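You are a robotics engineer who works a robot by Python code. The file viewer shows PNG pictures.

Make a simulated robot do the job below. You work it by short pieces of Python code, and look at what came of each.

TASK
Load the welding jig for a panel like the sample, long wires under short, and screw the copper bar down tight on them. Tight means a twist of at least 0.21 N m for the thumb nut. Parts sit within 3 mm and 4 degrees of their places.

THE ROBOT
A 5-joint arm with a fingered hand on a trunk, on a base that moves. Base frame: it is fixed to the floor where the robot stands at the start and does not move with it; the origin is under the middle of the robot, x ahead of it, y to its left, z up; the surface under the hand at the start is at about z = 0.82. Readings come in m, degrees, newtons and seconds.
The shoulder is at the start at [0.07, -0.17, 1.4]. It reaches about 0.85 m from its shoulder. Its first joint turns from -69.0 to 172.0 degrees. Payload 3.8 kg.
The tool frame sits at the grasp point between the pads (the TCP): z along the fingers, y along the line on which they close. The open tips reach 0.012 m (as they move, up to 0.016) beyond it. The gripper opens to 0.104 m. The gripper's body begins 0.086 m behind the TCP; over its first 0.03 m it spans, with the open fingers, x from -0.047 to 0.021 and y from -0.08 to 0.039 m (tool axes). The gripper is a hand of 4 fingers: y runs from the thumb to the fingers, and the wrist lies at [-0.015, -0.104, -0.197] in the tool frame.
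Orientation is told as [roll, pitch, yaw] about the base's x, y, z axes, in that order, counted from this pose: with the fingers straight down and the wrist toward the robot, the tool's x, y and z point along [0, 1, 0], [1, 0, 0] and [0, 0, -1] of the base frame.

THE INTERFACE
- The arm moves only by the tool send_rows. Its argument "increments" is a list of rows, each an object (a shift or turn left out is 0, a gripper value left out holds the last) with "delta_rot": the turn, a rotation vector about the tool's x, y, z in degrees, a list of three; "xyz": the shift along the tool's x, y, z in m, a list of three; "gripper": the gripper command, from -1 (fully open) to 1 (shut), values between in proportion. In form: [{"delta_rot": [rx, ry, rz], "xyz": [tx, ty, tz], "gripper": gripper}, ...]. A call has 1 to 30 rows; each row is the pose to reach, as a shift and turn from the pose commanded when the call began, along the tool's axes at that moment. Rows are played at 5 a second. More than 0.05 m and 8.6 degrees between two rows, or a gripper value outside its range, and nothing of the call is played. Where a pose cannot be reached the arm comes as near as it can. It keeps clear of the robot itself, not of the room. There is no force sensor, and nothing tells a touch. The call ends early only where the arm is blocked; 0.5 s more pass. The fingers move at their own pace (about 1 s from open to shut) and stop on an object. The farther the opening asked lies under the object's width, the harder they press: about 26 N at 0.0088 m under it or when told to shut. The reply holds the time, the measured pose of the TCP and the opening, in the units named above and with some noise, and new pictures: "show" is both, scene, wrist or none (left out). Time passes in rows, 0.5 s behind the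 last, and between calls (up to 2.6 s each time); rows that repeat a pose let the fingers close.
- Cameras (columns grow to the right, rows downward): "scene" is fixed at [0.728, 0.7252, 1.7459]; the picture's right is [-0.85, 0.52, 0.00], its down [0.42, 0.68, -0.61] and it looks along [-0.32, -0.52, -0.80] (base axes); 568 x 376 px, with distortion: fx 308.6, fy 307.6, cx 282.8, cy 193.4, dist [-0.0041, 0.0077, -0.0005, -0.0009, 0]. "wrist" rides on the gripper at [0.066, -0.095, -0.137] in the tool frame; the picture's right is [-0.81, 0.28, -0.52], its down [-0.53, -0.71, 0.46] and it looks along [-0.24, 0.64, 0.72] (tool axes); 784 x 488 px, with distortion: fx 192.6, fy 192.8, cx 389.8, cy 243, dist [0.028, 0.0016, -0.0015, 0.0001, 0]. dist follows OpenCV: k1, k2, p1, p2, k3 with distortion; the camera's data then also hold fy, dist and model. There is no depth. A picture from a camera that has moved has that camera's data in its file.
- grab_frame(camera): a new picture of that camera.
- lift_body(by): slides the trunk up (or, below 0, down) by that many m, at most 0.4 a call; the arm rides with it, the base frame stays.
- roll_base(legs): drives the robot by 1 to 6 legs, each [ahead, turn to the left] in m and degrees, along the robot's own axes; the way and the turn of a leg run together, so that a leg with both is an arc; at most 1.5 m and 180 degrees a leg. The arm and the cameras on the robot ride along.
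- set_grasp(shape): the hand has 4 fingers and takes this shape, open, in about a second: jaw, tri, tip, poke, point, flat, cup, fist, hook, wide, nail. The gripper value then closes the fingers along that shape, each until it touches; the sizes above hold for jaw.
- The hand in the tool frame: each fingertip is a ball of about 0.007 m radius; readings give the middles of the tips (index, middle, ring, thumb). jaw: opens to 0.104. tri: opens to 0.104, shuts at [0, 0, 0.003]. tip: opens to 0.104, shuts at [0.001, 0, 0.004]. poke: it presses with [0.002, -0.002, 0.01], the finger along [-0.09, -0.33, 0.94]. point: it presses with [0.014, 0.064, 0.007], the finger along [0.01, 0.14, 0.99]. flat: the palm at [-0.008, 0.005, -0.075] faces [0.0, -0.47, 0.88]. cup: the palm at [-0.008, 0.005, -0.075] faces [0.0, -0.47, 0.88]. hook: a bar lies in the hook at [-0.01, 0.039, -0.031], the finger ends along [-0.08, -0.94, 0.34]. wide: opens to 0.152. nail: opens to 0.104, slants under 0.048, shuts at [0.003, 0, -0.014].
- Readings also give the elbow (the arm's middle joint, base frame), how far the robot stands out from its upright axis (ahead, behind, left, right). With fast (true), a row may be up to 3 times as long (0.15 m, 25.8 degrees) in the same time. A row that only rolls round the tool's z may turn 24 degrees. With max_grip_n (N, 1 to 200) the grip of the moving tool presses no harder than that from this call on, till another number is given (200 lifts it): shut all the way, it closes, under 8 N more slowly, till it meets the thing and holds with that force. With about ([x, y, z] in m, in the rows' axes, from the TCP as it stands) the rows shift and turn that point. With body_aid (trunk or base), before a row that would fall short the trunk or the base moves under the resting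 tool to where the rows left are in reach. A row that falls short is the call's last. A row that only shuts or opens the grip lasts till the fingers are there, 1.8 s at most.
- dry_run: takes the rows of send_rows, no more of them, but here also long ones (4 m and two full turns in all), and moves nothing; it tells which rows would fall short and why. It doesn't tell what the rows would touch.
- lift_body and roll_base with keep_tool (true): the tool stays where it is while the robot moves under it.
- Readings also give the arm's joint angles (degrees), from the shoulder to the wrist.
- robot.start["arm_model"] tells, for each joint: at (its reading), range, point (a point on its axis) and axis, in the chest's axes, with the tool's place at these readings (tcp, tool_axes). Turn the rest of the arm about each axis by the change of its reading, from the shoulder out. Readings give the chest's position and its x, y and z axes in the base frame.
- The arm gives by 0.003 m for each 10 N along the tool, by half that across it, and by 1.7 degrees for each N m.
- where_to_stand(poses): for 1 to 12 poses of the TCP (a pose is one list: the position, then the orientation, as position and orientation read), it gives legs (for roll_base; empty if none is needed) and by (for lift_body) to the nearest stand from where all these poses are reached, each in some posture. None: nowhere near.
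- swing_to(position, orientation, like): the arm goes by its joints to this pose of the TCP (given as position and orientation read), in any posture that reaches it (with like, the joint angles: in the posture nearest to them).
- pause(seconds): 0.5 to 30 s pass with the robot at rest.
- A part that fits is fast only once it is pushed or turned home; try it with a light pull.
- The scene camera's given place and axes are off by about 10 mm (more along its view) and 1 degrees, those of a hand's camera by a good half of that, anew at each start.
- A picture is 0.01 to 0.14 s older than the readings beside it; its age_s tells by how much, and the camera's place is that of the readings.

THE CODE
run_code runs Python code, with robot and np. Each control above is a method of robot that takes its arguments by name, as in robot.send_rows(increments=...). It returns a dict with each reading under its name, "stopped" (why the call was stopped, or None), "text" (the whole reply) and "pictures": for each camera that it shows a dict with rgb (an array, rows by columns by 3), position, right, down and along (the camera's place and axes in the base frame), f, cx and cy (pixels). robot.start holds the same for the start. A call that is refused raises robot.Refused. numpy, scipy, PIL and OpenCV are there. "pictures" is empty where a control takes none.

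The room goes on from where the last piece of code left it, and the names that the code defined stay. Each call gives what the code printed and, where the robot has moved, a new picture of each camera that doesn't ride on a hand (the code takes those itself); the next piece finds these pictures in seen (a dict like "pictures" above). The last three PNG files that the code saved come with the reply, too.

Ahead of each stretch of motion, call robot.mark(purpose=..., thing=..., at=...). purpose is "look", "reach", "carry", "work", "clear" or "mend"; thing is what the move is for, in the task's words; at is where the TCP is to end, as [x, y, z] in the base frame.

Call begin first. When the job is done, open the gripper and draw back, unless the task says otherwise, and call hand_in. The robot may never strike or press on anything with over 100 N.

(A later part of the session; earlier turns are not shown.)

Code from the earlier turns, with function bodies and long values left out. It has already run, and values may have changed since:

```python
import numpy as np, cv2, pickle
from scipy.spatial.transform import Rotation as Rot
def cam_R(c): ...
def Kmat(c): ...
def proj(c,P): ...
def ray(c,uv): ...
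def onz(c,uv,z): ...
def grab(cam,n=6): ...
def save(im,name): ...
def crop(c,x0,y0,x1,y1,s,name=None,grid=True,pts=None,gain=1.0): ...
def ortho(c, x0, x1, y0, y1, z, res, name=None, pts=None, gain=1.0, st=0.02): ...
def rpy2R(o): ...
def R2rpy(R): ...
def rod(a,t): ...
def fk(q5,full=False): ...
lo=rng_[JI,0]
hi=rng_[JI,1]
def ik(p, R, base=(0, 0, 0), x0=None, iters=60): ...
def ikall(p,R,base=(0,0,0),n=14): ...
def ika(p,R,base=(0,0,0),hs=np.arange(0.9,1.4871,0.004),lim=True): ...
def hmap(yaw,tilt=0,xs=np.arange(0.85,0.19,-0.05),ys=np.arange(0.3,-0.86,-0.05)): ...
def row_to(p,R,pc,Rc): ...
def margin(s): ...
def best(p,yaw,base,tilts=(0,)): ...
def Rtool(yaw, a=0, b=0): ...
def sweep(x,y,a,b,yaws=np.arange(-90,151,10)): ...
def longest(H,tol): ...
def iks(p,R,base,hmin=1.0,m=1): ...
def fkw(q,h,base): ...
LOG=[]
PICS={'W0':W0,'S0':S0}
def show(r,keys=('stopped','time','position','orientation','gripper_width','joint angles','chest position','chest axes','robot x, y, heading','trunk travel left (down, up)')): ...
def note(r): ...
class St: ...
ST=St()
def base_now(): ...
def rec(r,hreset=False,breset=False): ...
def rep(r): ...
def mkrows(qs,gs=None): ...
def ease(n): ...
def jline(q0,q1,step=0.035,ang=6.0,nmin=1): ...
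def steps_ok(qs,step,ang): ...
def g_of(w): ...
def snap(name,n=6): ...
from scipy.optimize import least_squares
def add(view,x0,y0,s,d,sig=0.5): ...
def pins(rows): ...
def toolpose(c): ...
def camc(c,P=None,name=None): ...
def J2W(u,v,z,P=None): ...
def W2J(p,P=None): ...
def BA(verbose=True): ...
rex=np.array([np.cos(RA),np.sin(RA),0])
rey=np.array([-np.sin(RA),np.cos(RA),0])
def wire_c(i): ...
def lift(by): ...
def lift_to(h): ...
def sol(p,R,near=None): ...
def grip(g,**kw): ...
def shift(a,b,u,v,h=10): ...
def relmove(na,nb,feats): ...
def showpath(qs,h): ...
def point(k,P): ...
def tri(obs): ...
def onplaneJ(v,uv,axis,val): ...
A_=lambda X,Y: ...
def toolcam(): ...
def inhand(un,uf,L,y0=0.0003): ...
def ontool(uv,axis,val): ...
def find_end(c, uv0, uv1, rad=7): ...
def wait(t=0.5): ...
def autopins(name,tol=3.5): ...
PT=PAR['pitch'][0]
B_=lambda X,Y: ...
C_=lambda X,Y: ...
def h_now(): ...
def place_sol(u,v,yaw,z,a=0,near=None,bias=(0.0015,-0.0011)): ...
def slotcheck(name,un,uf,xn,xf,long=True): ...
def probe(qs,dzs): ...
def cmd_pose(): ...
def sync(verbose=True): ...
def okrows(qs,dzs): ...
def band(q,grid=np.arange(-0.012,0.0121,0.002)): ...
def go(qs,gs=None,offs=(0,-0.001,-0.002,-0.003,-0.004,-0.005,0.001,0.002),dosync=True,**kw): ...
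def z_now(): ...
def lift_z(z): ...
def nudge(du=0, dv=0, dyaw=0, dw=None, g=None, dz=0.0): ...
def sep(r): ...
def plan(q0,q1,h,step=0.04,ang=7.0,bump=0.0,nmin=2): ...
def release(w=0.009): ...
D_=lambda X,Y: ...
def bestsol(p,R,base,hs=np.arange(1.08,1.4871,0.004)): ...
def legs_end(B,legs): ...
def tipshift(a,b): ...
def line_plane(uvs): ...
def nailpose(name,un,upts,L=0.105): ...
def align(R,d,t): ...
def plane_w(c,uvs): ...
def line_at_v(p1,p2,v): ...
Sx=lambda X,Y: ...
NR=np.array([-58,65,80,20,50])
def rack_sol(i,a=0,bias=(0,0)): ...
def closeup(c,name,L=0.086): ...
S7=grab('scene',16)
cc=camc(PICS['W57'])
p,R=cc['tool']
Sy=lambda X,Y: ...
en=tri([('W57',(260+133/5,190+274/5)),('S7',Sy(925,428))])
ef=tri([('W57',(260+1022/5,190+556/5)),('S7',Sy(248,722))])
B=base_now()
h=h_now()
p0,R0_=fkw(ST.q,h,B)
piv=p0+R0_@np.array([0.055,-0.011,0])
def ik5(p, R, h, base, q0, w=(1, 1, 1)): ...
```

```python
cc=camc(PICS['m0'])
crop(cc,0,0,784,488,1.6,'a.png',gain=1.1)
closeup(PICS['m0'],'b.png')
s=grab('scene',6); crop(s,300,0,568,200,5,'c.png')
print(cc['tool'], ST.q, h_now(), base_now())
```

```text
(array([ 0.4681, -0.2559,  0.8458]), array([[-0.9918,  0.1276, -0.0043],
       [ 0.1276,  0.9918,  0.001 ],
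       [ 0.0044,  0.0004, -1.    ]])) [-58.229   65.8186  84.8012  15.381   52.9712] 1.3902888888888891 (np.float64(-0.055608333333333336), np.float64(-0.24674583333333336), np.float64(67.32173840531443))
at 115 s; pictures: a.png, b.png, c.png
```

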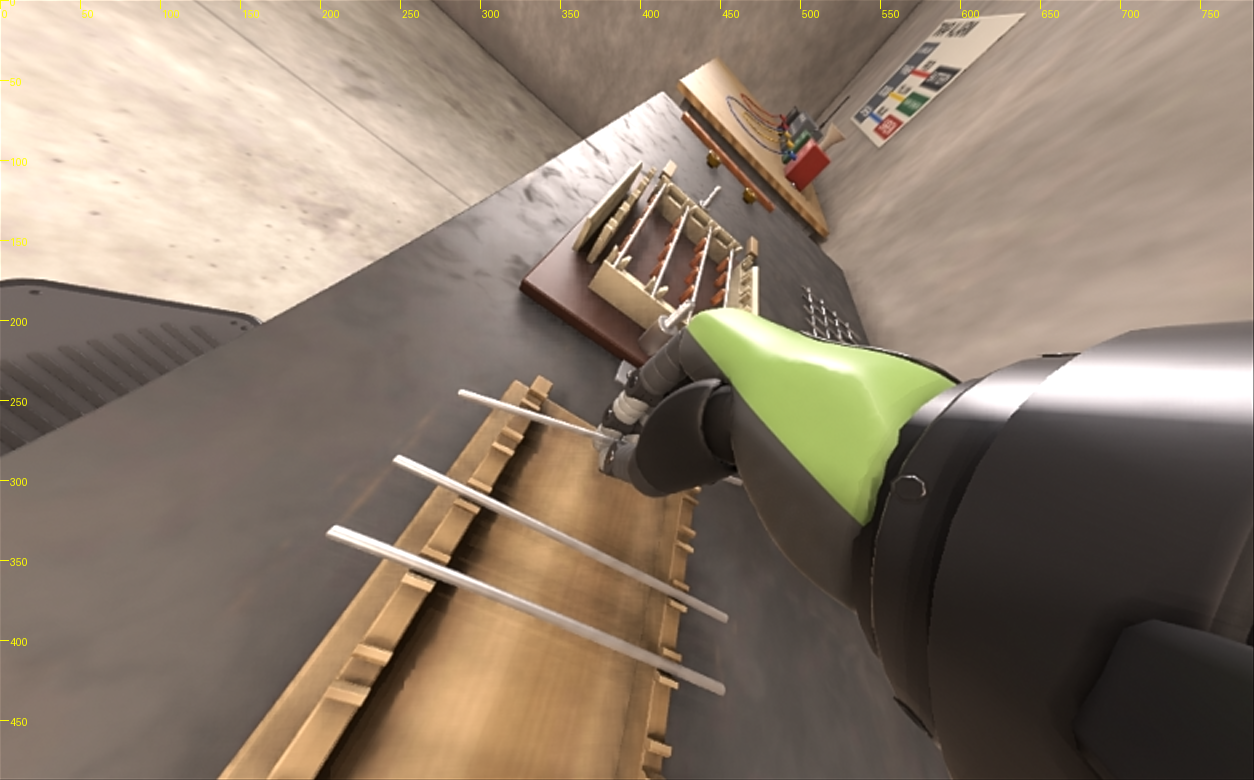

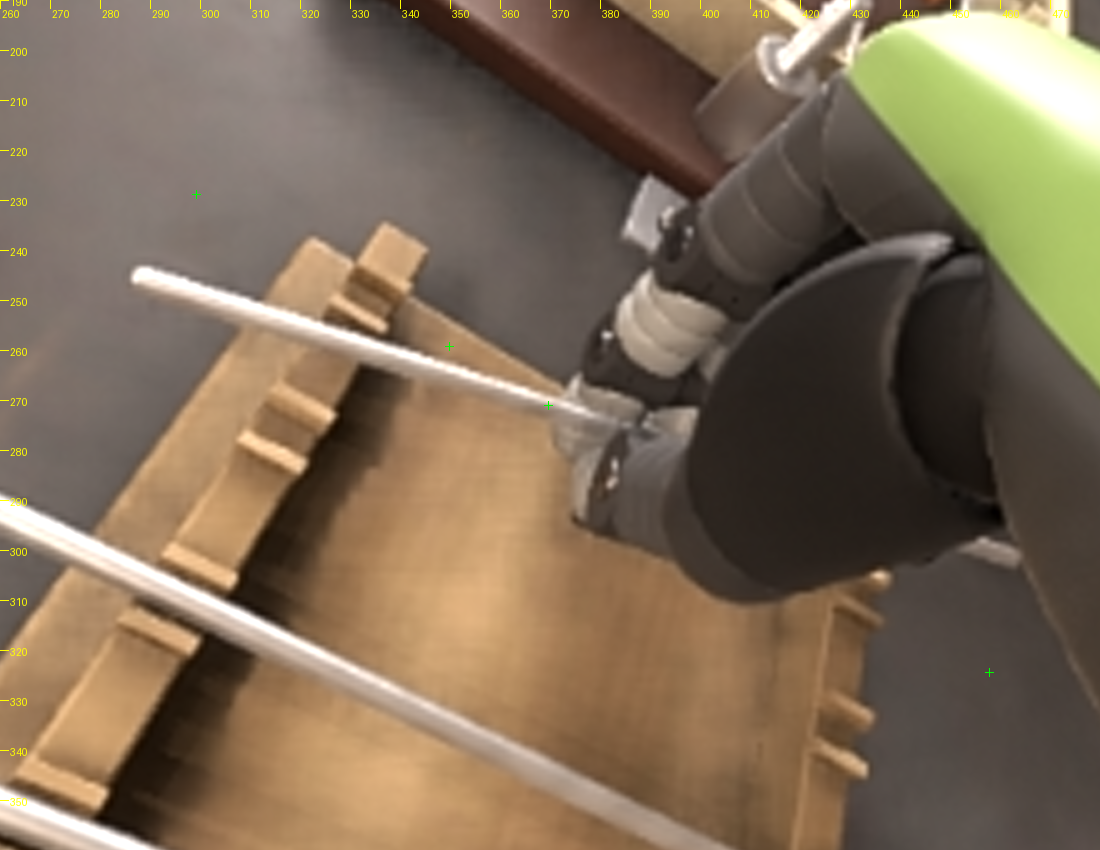

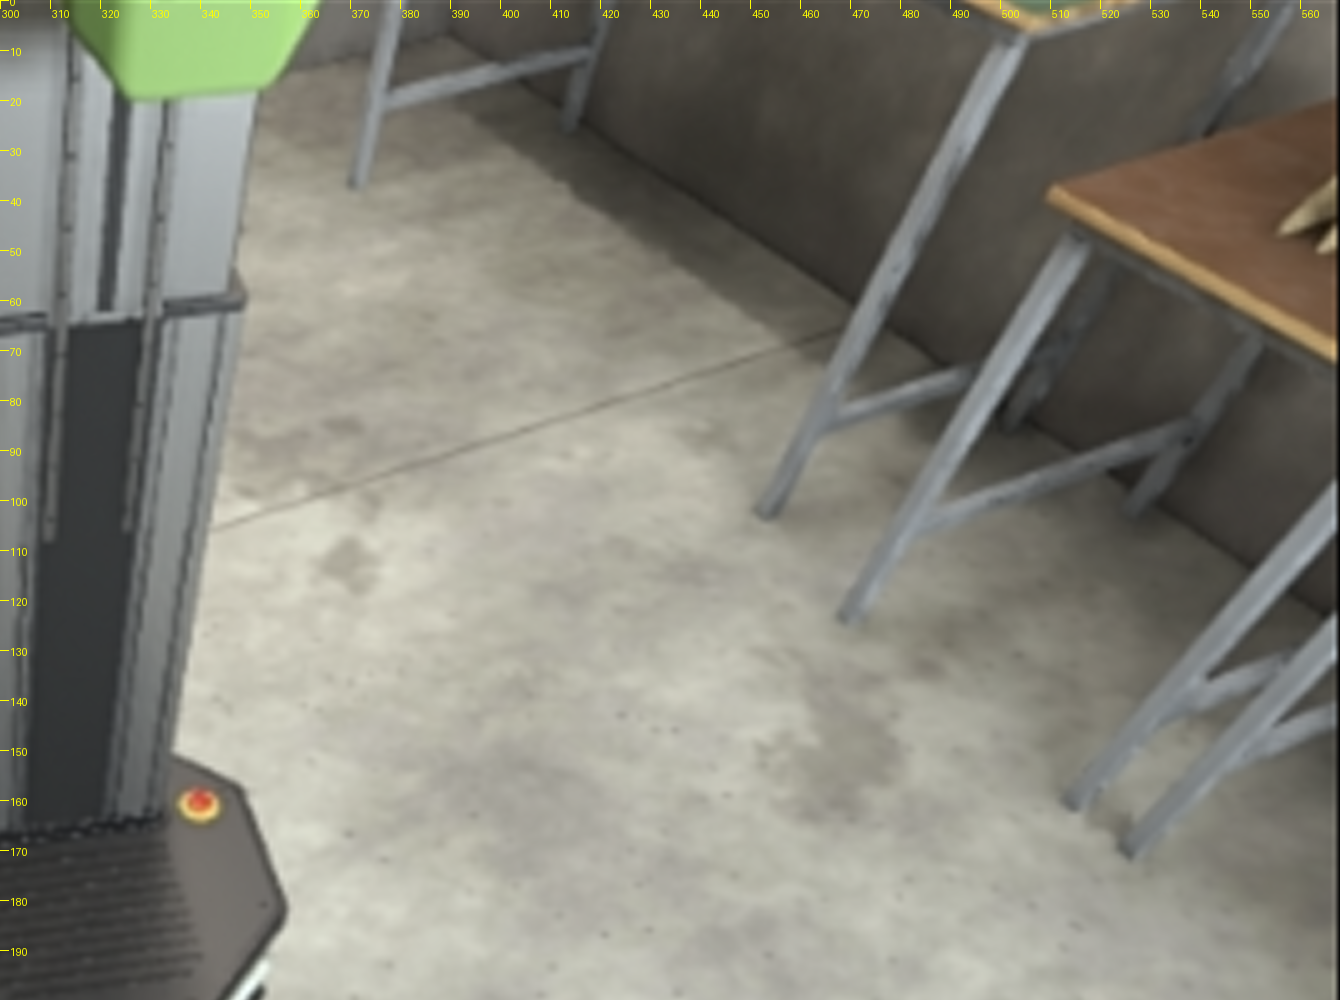

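```python
B=base_now(); h=h_now(); p,R=fkw(ST.q,h,B)
pt=p-0.0125*rey+[0,0,-0.001]
q,e=ik5(pt,rod([0,0,1],np.radians(-3))@R,h,B,ST.q); print(q,e,R2rpy(fkw(q,h,B)[1]))
robot.mark(purpose='mend',thing='short wire 1',at=list(map(float,pt)))
r=go([ST.q+(q-ST.q)*u for u in (0.2,0.5,0.8,1.0)])
c=snap('m1'); closeup(c,'b.png'); print(sep(r), camc(c)['tool'][0])
```

```text
[-59.4436  66.1437  83.7576  16.5858  55.7121] [ 1.1776  1.8647 -1.1486] [ 1.8766  1.1586 81.0172]
   dz 0
t 116.2 stop None pos [0.4655, -0.27, 0.8451] ori [2.0, 1.1, 81.2] w 0.0 h 1.3904
   meas-cmd mm [-0.6 -0.3  0.9] deg [0.08 0.11 0.18] dq [ 0.04  0.06  0.04  0.11 -0.01]
0.00915 [ 0.4654 -0.2697  0.8446]
at 116 s; pictures: scene, b.png
```

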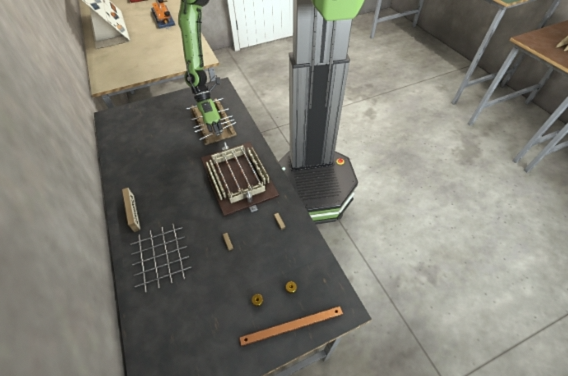

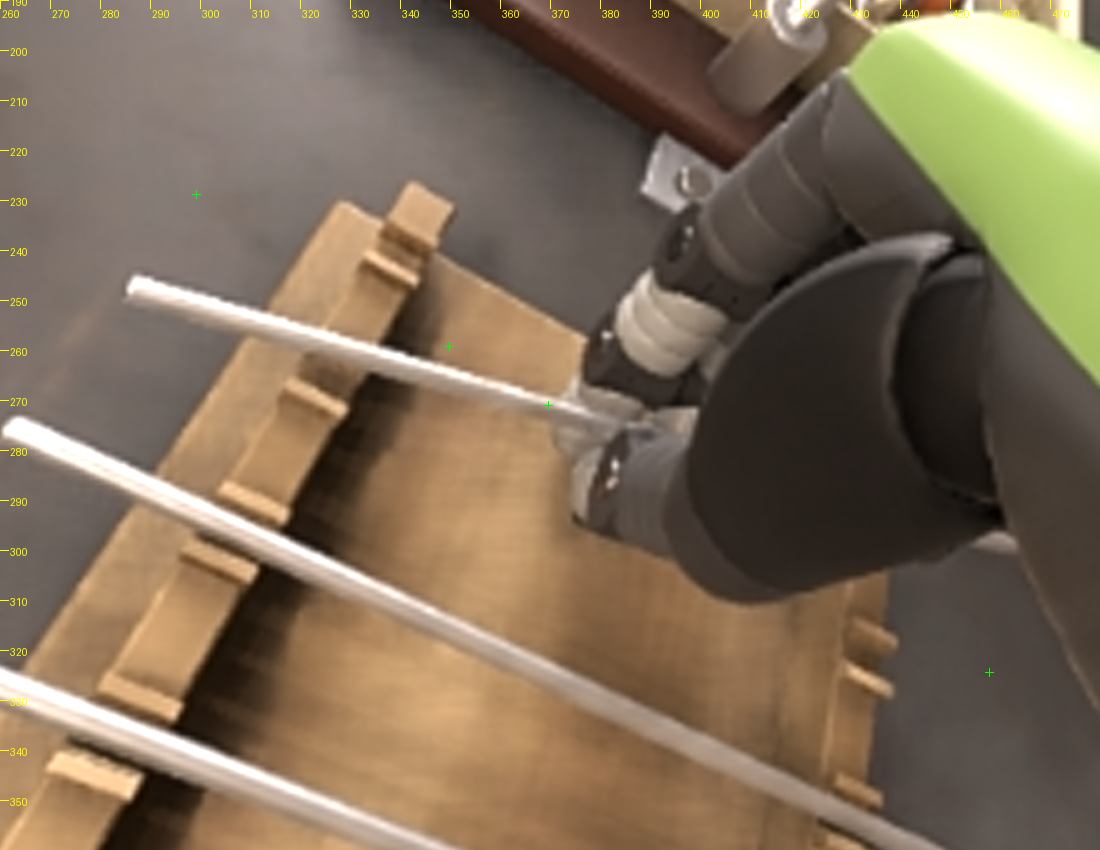

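```python
cc=camc(PICS['m1']); p,R=cc['tool']
crop(cc,275,220,365,290,12,'a.png',gain=1.15)
crop(cc,410,270,480,340,14,'b.png',gain=1.5)
for uv in [(285.5,247.3),(288,244.5)]:
    for x in (0.082,0.086,0.09):
        a=ontool(uv,0,x); w=p+R@a; d=w-wire_c(1); print(uv,a,'rack',round(d@rex,4),round(d@rey,4),round(w[2],4))
for uv in [(455,297.5),(463,299)]:
    for x in (-0.07,-0.078,-0.086):
        a=ontool(uv,0,x); w=p+R@a; d=w-wire_c(1); print(uv,a,'rack',round(d@rex,4),round(d@rey,4),round(w[2],4))
print(wire_c(1),wire_c(3))
```

```text
(285.5, 247.3) [ 0.082  -0.0265 -0.0227] rack -0.0824 -0.0371 0.8707
(285.5, 247.3) [ 0.086  -0.0155  0.0004] rack -0.0869 -0.0265 0.8474
(285.5, 247.3) [ 0.09   -0.0046  0.0236] rack -0.0914 -0.0158 0.8242
(288, 244.5) [ 0.082  -0.0239 -0.0226] rack -0.0823 -0.0345 0.8704
(288, 244.5) [ 0.086  -0.0125  0.0006] rack -0.0868 -0.0234 0.8472
(288, 244.5) [ 0.09   -0.0011  0.0238] rack -0.0913 -0.0123 0.8239
(455, 297.5) [-0.07    0.0188 -0.0165] rack 0.0705 0.0036 0.8584
(455, 297.5) [-0.078   0.0253 -0.0085] rack 0.0784 0.0096 0.8499
(455, 297.5) [-0.086   0.0317 -0.0004] rack 0.0863 0.0156 0.8414
(463, 299) [-0.07    0.0145 -0.0268] rack 0.0708 -0.0006 0.8687
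(463, 299) [-0.078   0.0206 -0.0193] rack 0.0787 0.0052 0.8608
(463, 299) [-0.086   0.0268 -0.0119] rack 0.0866 0.0109 0.853
[ 0.4676 -0.2563  0.8524] [ 0.4614 -0.3085  0.8524]
at 116 s; pictures: a.png, b.png
```

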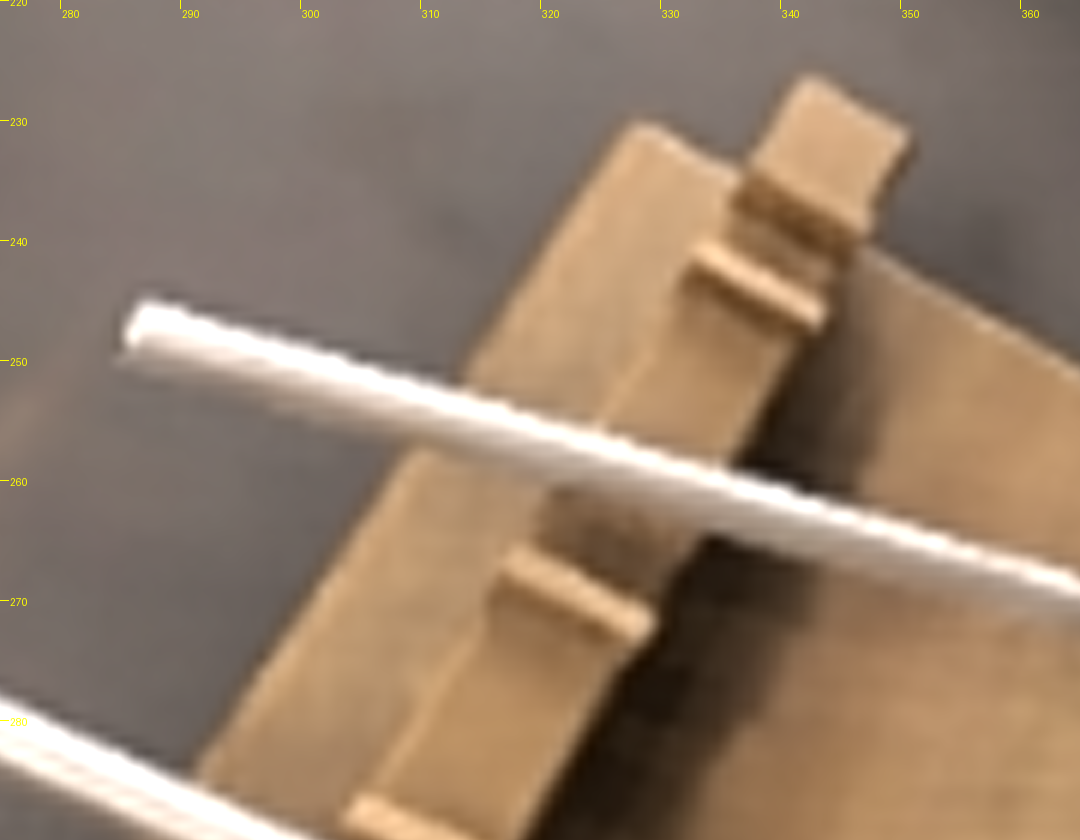

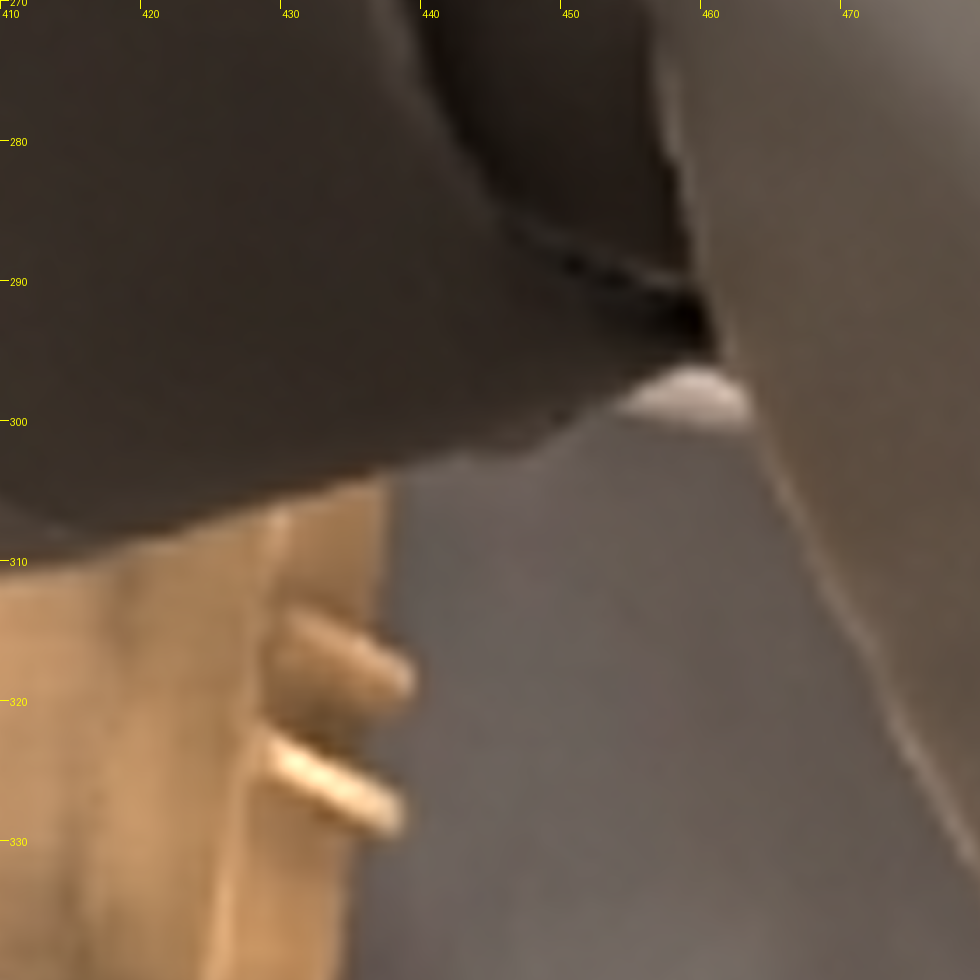

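```python
robot.mark(purpose='mend',thing='short wire 1',at=[0.4655,-0.27,0.845])
r=robot.send_rows(increments=[{'gripper':g_of(x)} for x in (0.0035,0.006,0.009,0.013)]); rec(r); rep(r); print(sep(r))
c=snap('m2'); closeup(c,'b.png')
```

```text
t 117.7 stop None pos [0.4654, -0.2702, 0.8452] ori [1.8, 1.1, 81.0] w 0.0143 h 1.3904
   meas-cmd mm [-0.7 -0.5  1. ] deg [ 0.05 -0.08 -0.02] dq [ 0.04  0.06  0.04  0.01 -0.11]
0.0274
at 118 s; pictures: scene, b.png
```

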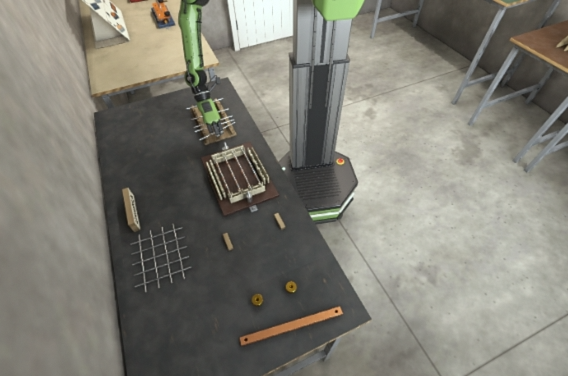

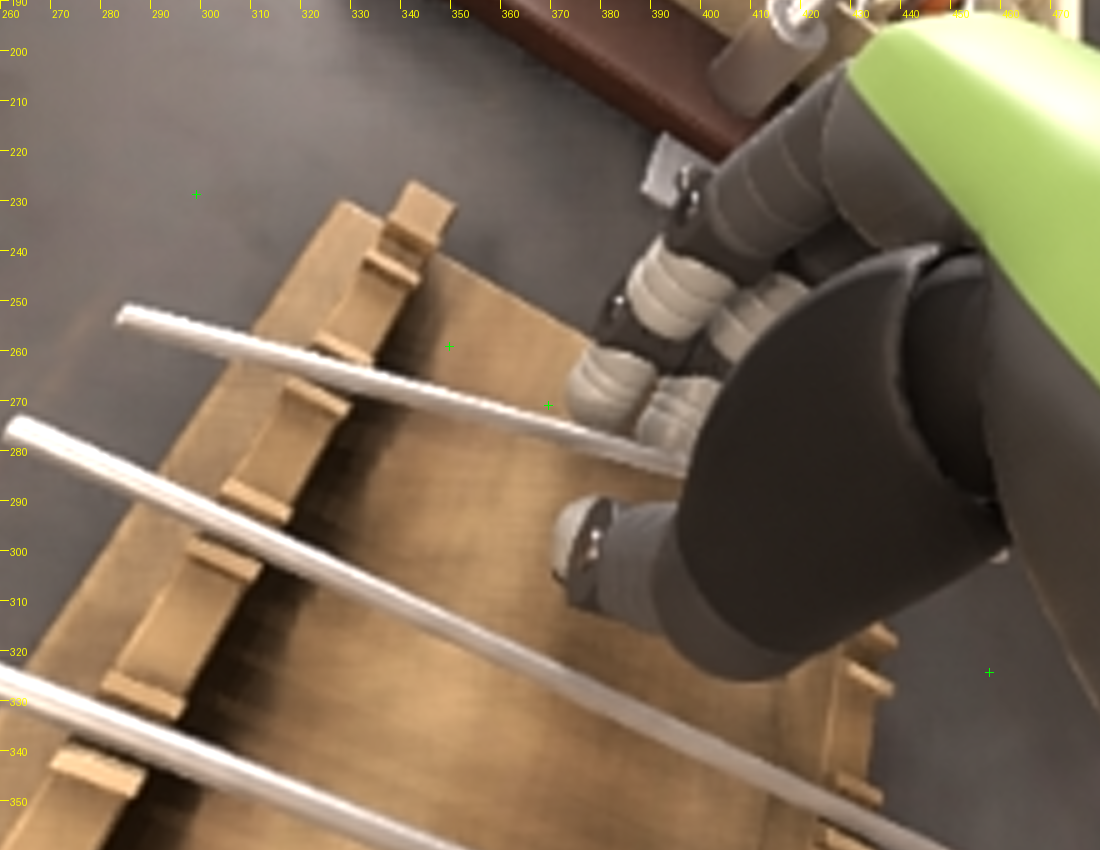

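```python
cc=camc(PICS['m2']); p,R=cc['tool']
crop(cc,275,230,415,300,8,'a.png',gain=1.15)
crop(cc,430,280,480,320,20,'b.png',gain=1.5)
for z in (0.8524,0.854):
  for uv in [(284,252.8),(327,264.3),(360,273.3),(392,282),(460,300.5)]:
    w=onz(cc,uv,z)[0]; d=w-wire_c(1); print(uv,'rack',round(d@rex,4),round(d@rey,4),round(w[2],4),'tool',R.T@(w-p))
# reference: wire 3
for uv in [(261.5,275.2),(350,317)]:
    w=onz(cc,uv,0.8524)[0]; d=w-wire_c(3); print(uv,'rack3',round(d@rex,4),round(d@rey,4))
```

```text
(284, 252.8) rack -0.0844 -0.033 0.8524 tool [ 0.0835 -0.0221 -0.0046]
(327, 264.3) rack -0.0545 -0.0258 0.8524 tool [ 0.0538 -0.0139 -0.0057]
(360, 273.3) rack -0.0275 -0.0194 0.8524 tool [ 0.0271 -0.0067 -0.0067]
(392, 282) rack 0.0026 -0.0121 0.8524 tool [-0.0028  0.0015 -0.0078]
(460, 300.5) rack 0.0835 0.0075 0.8524 tool [-0.0829  0.0237 -0.0108]
(284, 252.8) rack -0.0841 -0.0337 0.854 tool [ 0.0832 -0.0228 -0.0062]
(327, 264.3) rack -0.0545 -0.0266 0.854 tool [ 0.0539 -0.0147 -0.0073]
(360, 273.3) rack -0.0278 -0.0202 0.854 tool [ 0.0275 -0.0075 -0.0083]
(392, 282) rack 0.0019 -0.013 0.854 tool [-0.0021  0.0006 -0.0094]
(460, 300.5) rack 0.0819 0.0064 0.854 tool [-0.0813  0.0225 -0.0123]
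(261.5, 275.2) rack3 -0.0869 -0.0008
(350, 317) rack3 -0.0219 -0.0017
at 118 s; pictures: a.png, b.png
```

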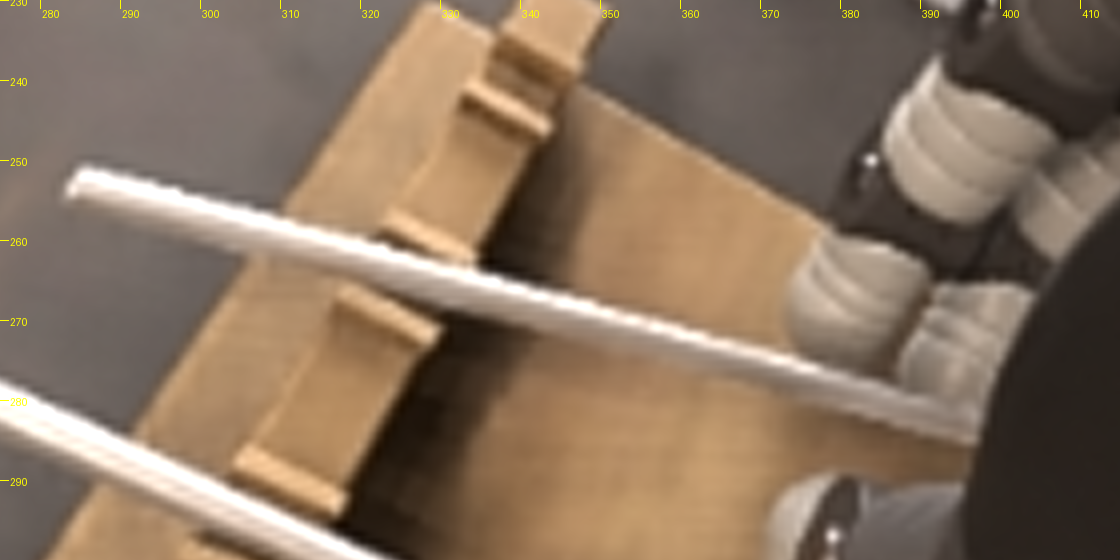

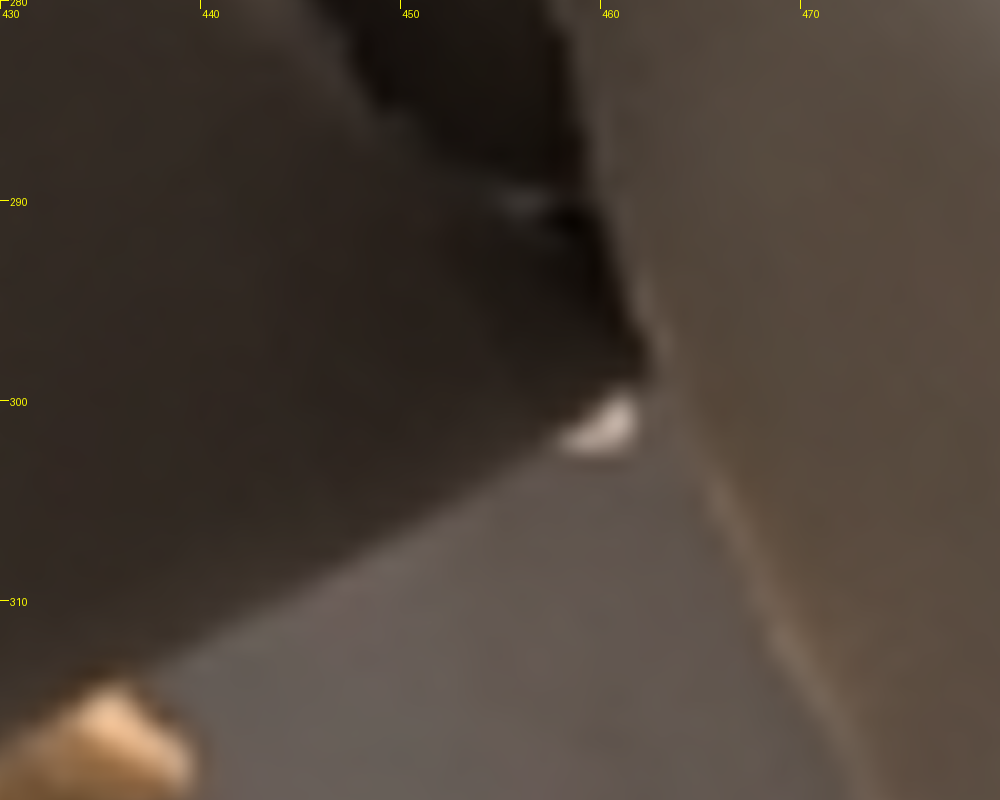

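```python
ZS=0.8487
a_=np.radians(13.4); nx=np.cos(a_)*rex+np.sin(a_)*rey; ny=-np.sin(a_)*rex+np.cos(a_)*rey
pw=wire_c(1)-0.0129*rey-0.0005*ny; pw[2]=ZS+0.0003
B=base_now(); h=h_now()
for a in (0,3,-3):
    s=sol(pw,Rtool(96.25,a),NR); print(a,s)
q,e=ik5(pw,Rtool(96.25),h,B,ST.q,w=(0.3,1,1)); print(q,e)
print(ST.q,h,lo,hi)
for v in (-2,-1,0,1,2): print(v,place_sol(0,v*PT,82.85,0.86,near=NR)[1])
```

```text
0 [-62.5189  71.275   82.456   25.4559  46.582    1.3783]
3 [-64.1534  73.7271  84.663   21.7144  48.4655   1.3777]
-3 [-60.9245  69.0026  80.141   29.3228  44.9098   1.3785]
[-58.8634  65.2893  80.4776  25.9139  41.5952] [-3.3677 -3.1269  2.0202]
[-59.4436  66.1437  83.7576  16.5858  55.7121] 1.3903090909090912 [ -66.  -23.    2. -115. -172.] [170. 147. 144. 115. 172.]
-2 [-53.9747  90.2664 101.1012  -1.8196  77.7639   1.3097]
-1 [-52.7397  97.7698 102.5955  -3.2268  85.3675   1.2809]
0 [-51.3987 105.6137 102.9542  -3.3127  93.3204   1.2501]
1 [-49.9359 113.5229 102.0974  -1.9644 101.3484   1.2172]
2 [-48.3194 121.2642  99.9724   0.9065 109.2212   1.1812]
at 118 s; pictures: none, as the robot has not moved
```

```python
s=sol(pw,Rtool(96.25,0),NR)
robot.mark(purpose='mend',thing='short wire 1',at=list(map(float,pw)))
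qs=[ST.q+(s[:5]-ST.q)*u for u in ease(4)]
for q in qs: print(fkw(q,h_now(),base_now())[0])
r=go(qs,[None,None,None,g_of(0.0105)])
c=snap('m3'); cc=camc(c); p,R=cc['tool']; print(p-pw)
crop(cc,260,190,480,360,5,'b.png',pts=proj(cc,np.array([[p[0],p[1],0.8524]])+np.array([[x,0,0] for x in (0.086,0.04,0.02,-0.086)])@R.T),gain=1.15)
```

```text
[ 0.4663 -0.2699  0.8476]
[ 0.4664 -0.2699  0.8525]
[ 0.4663 -0.2698  0.8575]
[ 0.466  -0.2696  0.861 ]
   dz 0
t 119.0 stop None pos [0.4678, -0.2691, 0.861] ori [0.1, 0.2, 96.3] w 0.0135 h 1.3906
   meas-cmd mm [ 1.8  0.6 -0. ] deg [-0.21  0.08  0.05] dq [-0.08  0.22  0.04  0.04  0.12]
[0.0011 0.0005 0.0116]
at 119 s; pictures: scene, b.png
```

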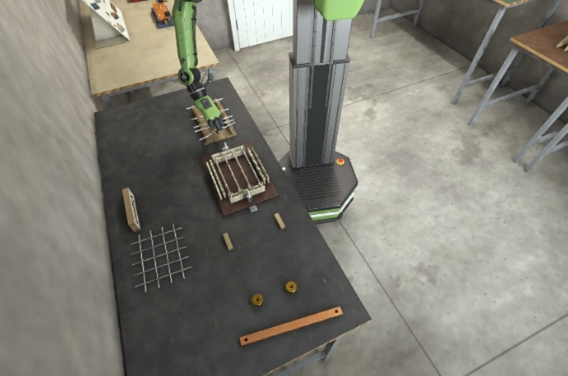

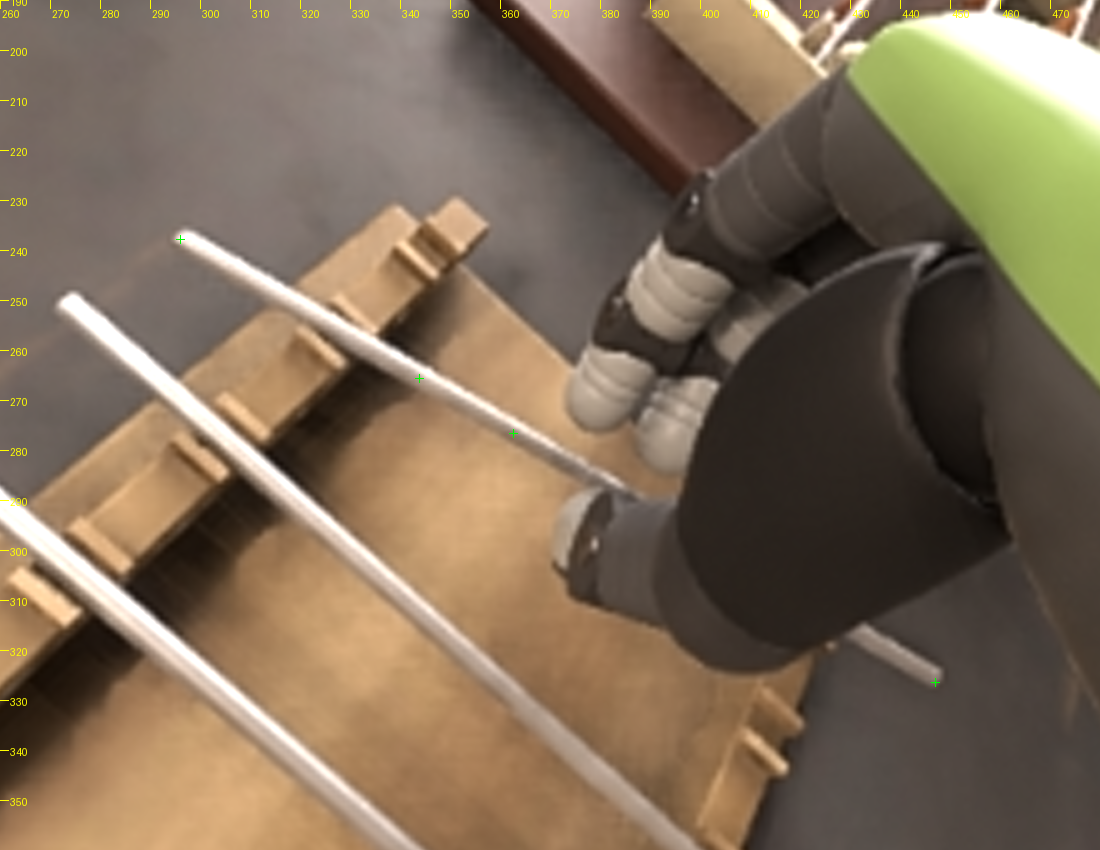

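```python
r=lift(0.8488-0.8607)
r=grip(1,max_grip_n=5.5); print(sep(r))
def closeup(c,name,L=0.086,z=-0.003):
    cc=camc(c); p,R=cc['tool']
    crop(cc,260,190,480,360,5,name,pts=proj(cc,p+np.array([[x,0,z] for x in (L,0.04,0.02,-L)])@R.T),gain=1.15)
c=snap('m4'); closeup(c,'b.png'); print(camc(c)['tool'][0])
```

```text
t 119.6 stop None pos [0.4668, -0.2705, 0.8491] ori [0.2, 0.1, 96.2] w 0.0103 h 1.3778
   meas-cmd mm [ 0.8 -0.8  0.1] deg [-0.12  0.19 -0.05] dq [-0.08  0.12 -0.06  0.14  0.22]
t 120.5 stop None pos [0.4663, -0.2714, 0.8506] ori [0.1, 0.2, 96.2] w 0.0 h 1.3789
   meas-cmd mm [ 0.3 -1.8  1.5] deg [-0.21  0.08 -0.05] dq [-0.08  0.12  0.04 -0.16  0.22]
   tips [[0.007, 0.0052, 0.004], [-0.0085, 0.0066, 0.0041], [-0.0252, -0.0075, -0.0571], [-0.0005, -0.0056, 0.0025]]
0.0115
[ 0.4662 -0.2711  0.85  ]
at 121 s; pictures: scene, b.png
```

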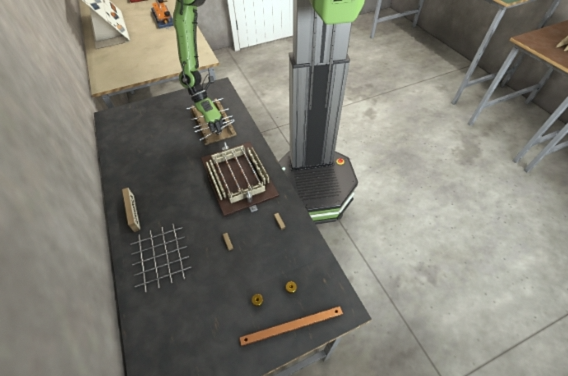

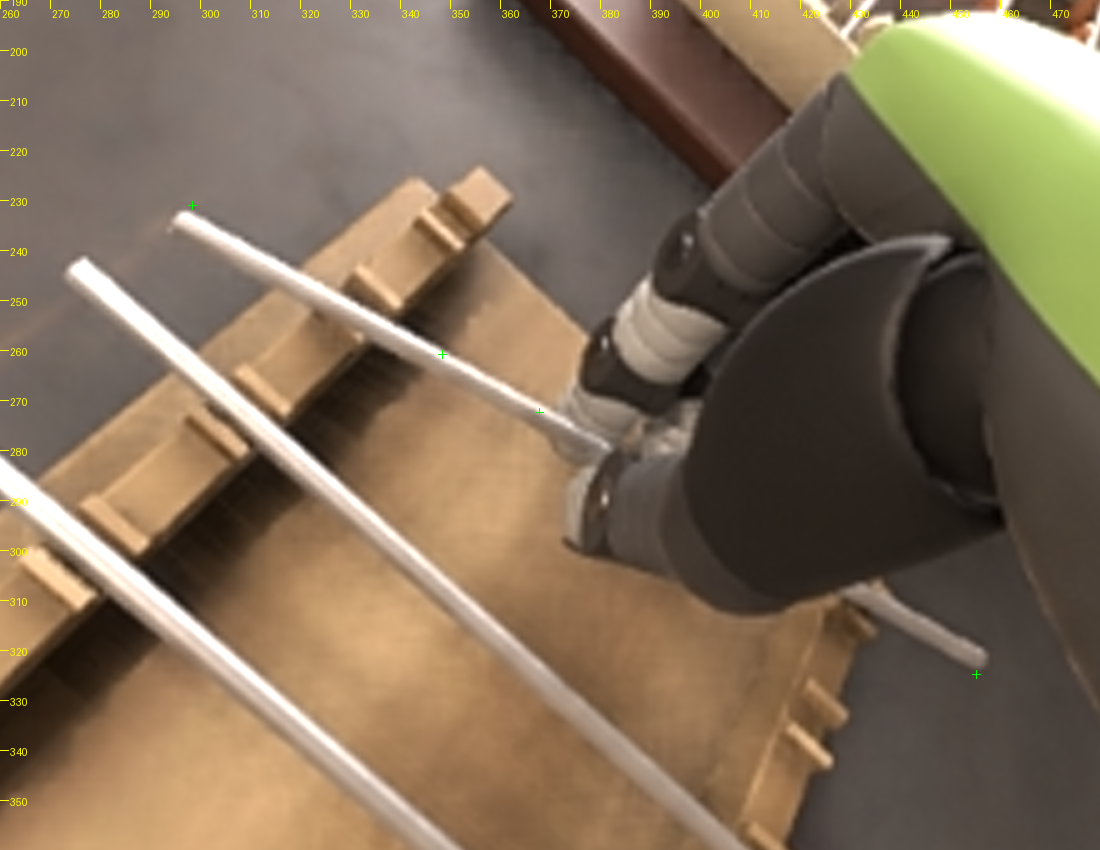

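```python
print(LOG[-1].keys())
last=None
for L in LOG:
    if 'fingertips' in L:
        T=np.array(L['fingertips']); sp=(T[0,1]+T[1,1])/2-T[3,1]
        key=round(L.get('time',L.get('t',0)),1)
        if sp<0.02 and key!=last: print(key,L['position'],round(sp,4),T[[0,1,3]].tolist()); last=key
print([k for k in PICS])
cc=camc(PICS['m4'])
crop(cc,350,250,410,305,18,'a.png',gain=1.4)
for x in (0.084,0.085,0.086,0.087): print(ontool((295.8,233.6),0,x), ontool((456.5,321.5),0,x-0.172))
```

```text
dict_keys(['stopped', 'text', 'time', 'position', 'orientation', 'gripper_width', 'shape', 'fingertips', 'joint angles', 'elbow', "joints allow a turn about the tool's z of", 'trunk travel left (down, up)', 'robot x, y, heading', 'stands out', 'chest position', 'chest axes'])
12.1 [0.4835, -0.2829, 0.8553] 0.0116 [[0.0086, 0.0049, 0.0051], [-0.0086, 0.0066, 0.0034], [0.0006, -0.0059, 0.0014]]
15.5 [0.4848, -0.2837, 0.8492] 0.0161 [[0.0076, 0.0086, 0.0035], [-0.0084, 0.0079, 0.0039], [-0.0004, -0.0078, 0.0019]]
17.6 [0.4838, -0.2846, 0.9649] 0.014 [[0.0079, 0.0076, 0.0032], [-0.0088, 0.0063, 0.0023], [0.0, -0.007, 0.003]]
21.8 [0.5153, -0.0373, 0.9145] 0.0134 [[0.0091, 0.0073, 0.0042], [-0.0079, 0.0071, 0.004], [0.0, -0.0062, 0.0016]]
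22.5 [0.5159, -0.0398, 0.9135] 0.0133 [[0.0091, 0.0073, 0.0042], [-0.0087, 0.0069, 0.0047], [0.0, -0.0062, 0.0016]]
23.7 [0.5175, -0.038, 0.8678] 0.0135 [[0.0091, 0.0073, 0.0042], [-0.009, 0.0073, 0.0032], [0.0, -0.0062, 0.0016]]
24.2 [0.5171, -0.0394, 0.8663] 0.0135 [[0.0091, 0.0073, 0.0042], [-0.009, 0.0073, 0.0032], [0.0, -0.0062, 0.0016]]
25.0 [0.5169, -0.0396, 0.8581] 0.0147 [[0.0091, 0.0073, 0.0042], [-0.009, 0.0073, 0.0032], [-0.0005, -0.0074, 0.0018]]
25.9 [0.5153, -0.0391, 0.8531] 0.0132 [[0.0089, 0.006, 0.0034], [-0.0094, 0.0059, 0.0026], [0.001, -0.0073, 0.0021]]
35.4 [0.4739, -0.364, 0.8495] 0.0133 [[0.0084, 0.008, 0.0041], [-0.0081, 0.0072, 0.004], [-0.0007, -0.0057, 0.0018]]
37.0 [0.4746, -0.3657, 0.9342] 0.014 [[0.0089, 0.0072, 0.0044], [-0.0081, 0.0072, 0.004], [0.0006, -0.0068, 0.0037]]
40.8 [0.4751, -0.0347, 0.9067] 0.0144 [[0.0081, 0.0076, 0.0029], [-0.0081, 0.0072, 0.004], [-0.0008, -0.007, 0.0031]]
41.9 [0.4747, -0.0338, 0.8666] 0.0137 [[0.0081, 0.0076, 0.0029], [-0.0104, 0.0058, 0.0031], [-0.0008, -0.007, 0.0031]]
42.5 [0.4771, -0.0349, 0.8637] 0.0137 [[0.0081, 0.0076, 0.0029], [-0.0104, 0.0058, 0.0031], [-0.0008, -0.007, 0.0031]]
43.4 [0.4773, -0.0347, 0.8517] 0.007 [[0.0082, 0.0052, 0.0031], [-0.0084, 0.0036, 0.0029], [0.0003, -0.0026, 0.0011]]
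43.9 [0.4773, -0.0348, 0.8515] 0.0076 [[0.0082, 0.0052, 0.0031], [-0.0082, 0.0035, 0.0035], [0.0012, -0.0032, 0.0017]]
54.5 [0.4666, -0.4163, 0.8484] 0.0154 [[0.0078, 0.0055, 0.004], [-0.0094, 0.0074, 0.0034], [-0.0006, -0.0089, 0.003]]
55.8 [0.4662, -0.4177, 0.9167] 0.015 [[0.0091, 0.0053, 0.0042], [-0.0084, 0.007, 0.0041], [-0.0006, -0.0089, 0.003]]
60.7 [0.4392, -0.029, 0.9073] 0.0146 [[0.0091, 0.0053, 0.0042], [-0.0084, 0.007, 0.0041], [0.0005, -0.0085, 0.0027]]
61.5 [0.443, -0.0301, 0.9092] 0.0146 [[0.0091, 0.0053, 0.0042], [-0.0084, 0.007, 0.0041], [0.0005, -0.0085, 0.0027]]
62.7 [0.4416, -0.0294, 0.8591] 0.0152 [[0.0083, 0.0053, 0.0039], [-0.0093, 0.0055, 0.0022], [0.0007, -0.0098, 0.0037]]
72.6 [0.4648, -0.4454, 0.8501] 0.0152 [[0.0082, 0.0082, 0.0041], [-0.0085, 0.0079, 0.0039], [-0.0006, -0.0072, 0.0033]]
73.9 [0.4647, -0.4466, 0.9128] 0.0156 [[0.0093, 0.0073, 0.0039], [-0.0076, 0.0076, 0.0036], [0.0001, -0.0082, 0.0031]]
78.5 [0.5528, -0.0448, 0.9113] 0.0092 [[0.0083, 0.005, 0.0032], [-0.0089, 0.0054, 0.0024], [0.0004, -0.004, 0.0023]]
79.5 [0.5532, -0.0447, 0.9108] 0.0092 [[0.0083, 0.005, 0.0032], [-0.0089, 0.0054, 0.0024], [0.0004, -0.004, 0.0023]]
93.4 [0.6414, -0.1137, 0.8126] 0.0117 [[0.0041, 0.0083, -0.0142], [-0.0096, -0.0043, -0.0466], [0.0024, -0.0097, -0.015]]
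94.4 [0.6395, -0.1134, 0.822] 0.0089 [[0.0039, 0.0044, -0.0141], [-0.0088, -0.0046, -0.0519], [0.0035, -0.009, -0.0153]]
95.2 [0.6407, -0.1133, 0.8353] 0.0105 [[0.004, 0.0056, -0.0132], [-0.0089, -0.0026, -0.0566], [0.0035, -0.009, -0.0153]]
98.4 [0.5566, -0.0277, 0.99] 0.0105 [[0.004, 0.0056, -0.0132], [-0.0089, -0.0026, -0.0566], [0.0035, -0.009, -0.0153]]
100.3 [0.5573, -0.0278, 0.879] 0.0105 [[0.004, 0.0056, -0.0132], [-0.0089, -0.0026, -0.0566], [0.0035, -0.009, -0.0153]]
100.8 [0.5574, -0.0278, 0.8785] 0.0102 [[0.0055, 0.0051, -0.0142], [-0.0089, -0.0026, -0.0566], [0.0035, -0.009, -0.0153]]
101.5 [0.5569, -0.0281, 0.885] 0.0102 [[0.0055, 0.0051, -0.0142], [-0.0089, -0.0026, -0.0566], [0.0035, -0.009, -0.0153]]
102.5 [0.5567, -0.0284, 0.8594] 0.0102 [[0.0055, 0.0051, -0.0142], [-0.0089, -0.0026, -0.0566], [0.0035, -0.009, -0.0153]]
103.2 [0.5556, -0.0276, 0.8564] 0.0102 [[0.0055, 0.0051, -0.0142], [-0.0089, -0.0026, -0.0566], [0.0035, -0.009, -0.0153]]
107.1 [0.5575, -0.0284, 0.974] 0.0194 [[0.0032, 0.013, -0.0141], [-0.008, -0.0036, -0.0479], [0.0033, -0.0147, -0.0151]]
114.6 [0.4687, -0.2559, 0.8463] 0.0092 [[0.0076, 0.0059, 0.0036], [-0.0087, 0.0061, 0.0026], [0.0005, -0.0032, 0.0016]]
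115.1 [0.4686, -0.256, 0.8463] 0.0092 [[0.0076, 0.0059, 0.0036], [-0.0075, 0.006, 0.0038], [0.0005, -0.0032, 0.0016]]
116.2 [0.4655, -0.27, 0.8451] 0.0092 [[0.0076, 0.0059, 0.0036], [-0.0075, 0.006, 0.0038], [0.0005, -0.0032, 0.0016]]
120.5 [0.4663, -0.2714, 0.8506] 0.0115 [[0.007, 0.0052, 0.004], [-0.0085, 0.0066, 0.0041], [-0.0005, -0.0056, 0.0025]]
['W0', 'S0', 'W1', 'W2', 'W3', 'W4', 'W5', 'W6', 'W7', 'W8', 'W9', 'W10', 'W11', 'W12', 'W13', 'W14', 'W15', 'W16', 'W17', 'W18', 'W19', 'W20', 'W21', 'W22', 'W23', 'W24', 'W25', 'W26', 'W27', 'W28', 'W29', 'W30', 'W31', 'W32', 'W33', 'W34', 'W35', 'W36', 'W37', 'W38', 'W39', 'W40', 'W41', 'W42', 'W43', 'W44', 'W45', 'W46', 'W47', 'W48', 'S4', 'W49', 'W50', 'S5', 'W51', 'S6', 'W52', 'W53', 'W54', 'W55', 'W56', 'W57', 'S7', 'm0', 'm1', 'm2', 'm3', 'm4']
[ 0.084  -0.0103 -0.0158] [-0.088   0.0046 -0.0025]
[ 0.085  -0.0072 -0.0102] [-0.087   0.004  -0.0034]
[ 0.086  -0.004  -0.0046] [-0.086   0.0034 -0.0044]
[ 0.087  -0.0008  0.001 ] [-0.085   0.0028 -0.0054]
at 121 s; pictures: a.png
```

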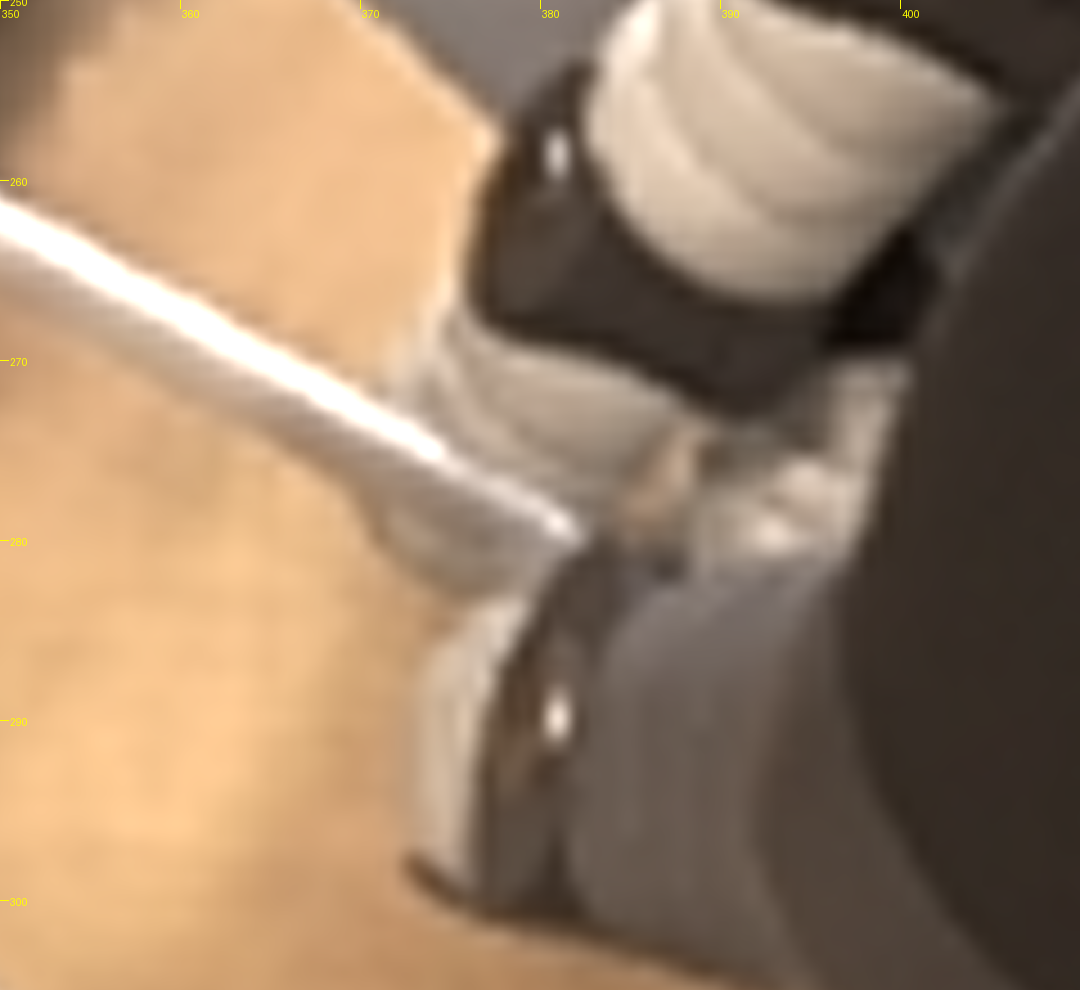

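```python
robot.mark(purpose='carry',thing='short wire 1',at=list(map(float,J2W(0,2*PT,0.866))))
r=lift(0.035); print(sep(r))
c=snap('m5'); closeup(c,'b.png',z=-0.0045)
```

```text
t 121.6 stop None pos [0.4669, -0.2709, 0.884] ori [0.2, 0.2, 96.2] w 0.0 h 1.4142
   meas-cmd mm [ 0.8 -1.3 -0.2] deg [-0.22  0.18 -0.05] dq [-0.18  0.22  0.04 -0.06  0.22]
0.00765
at 122 s; pictures: scene, b.png
```

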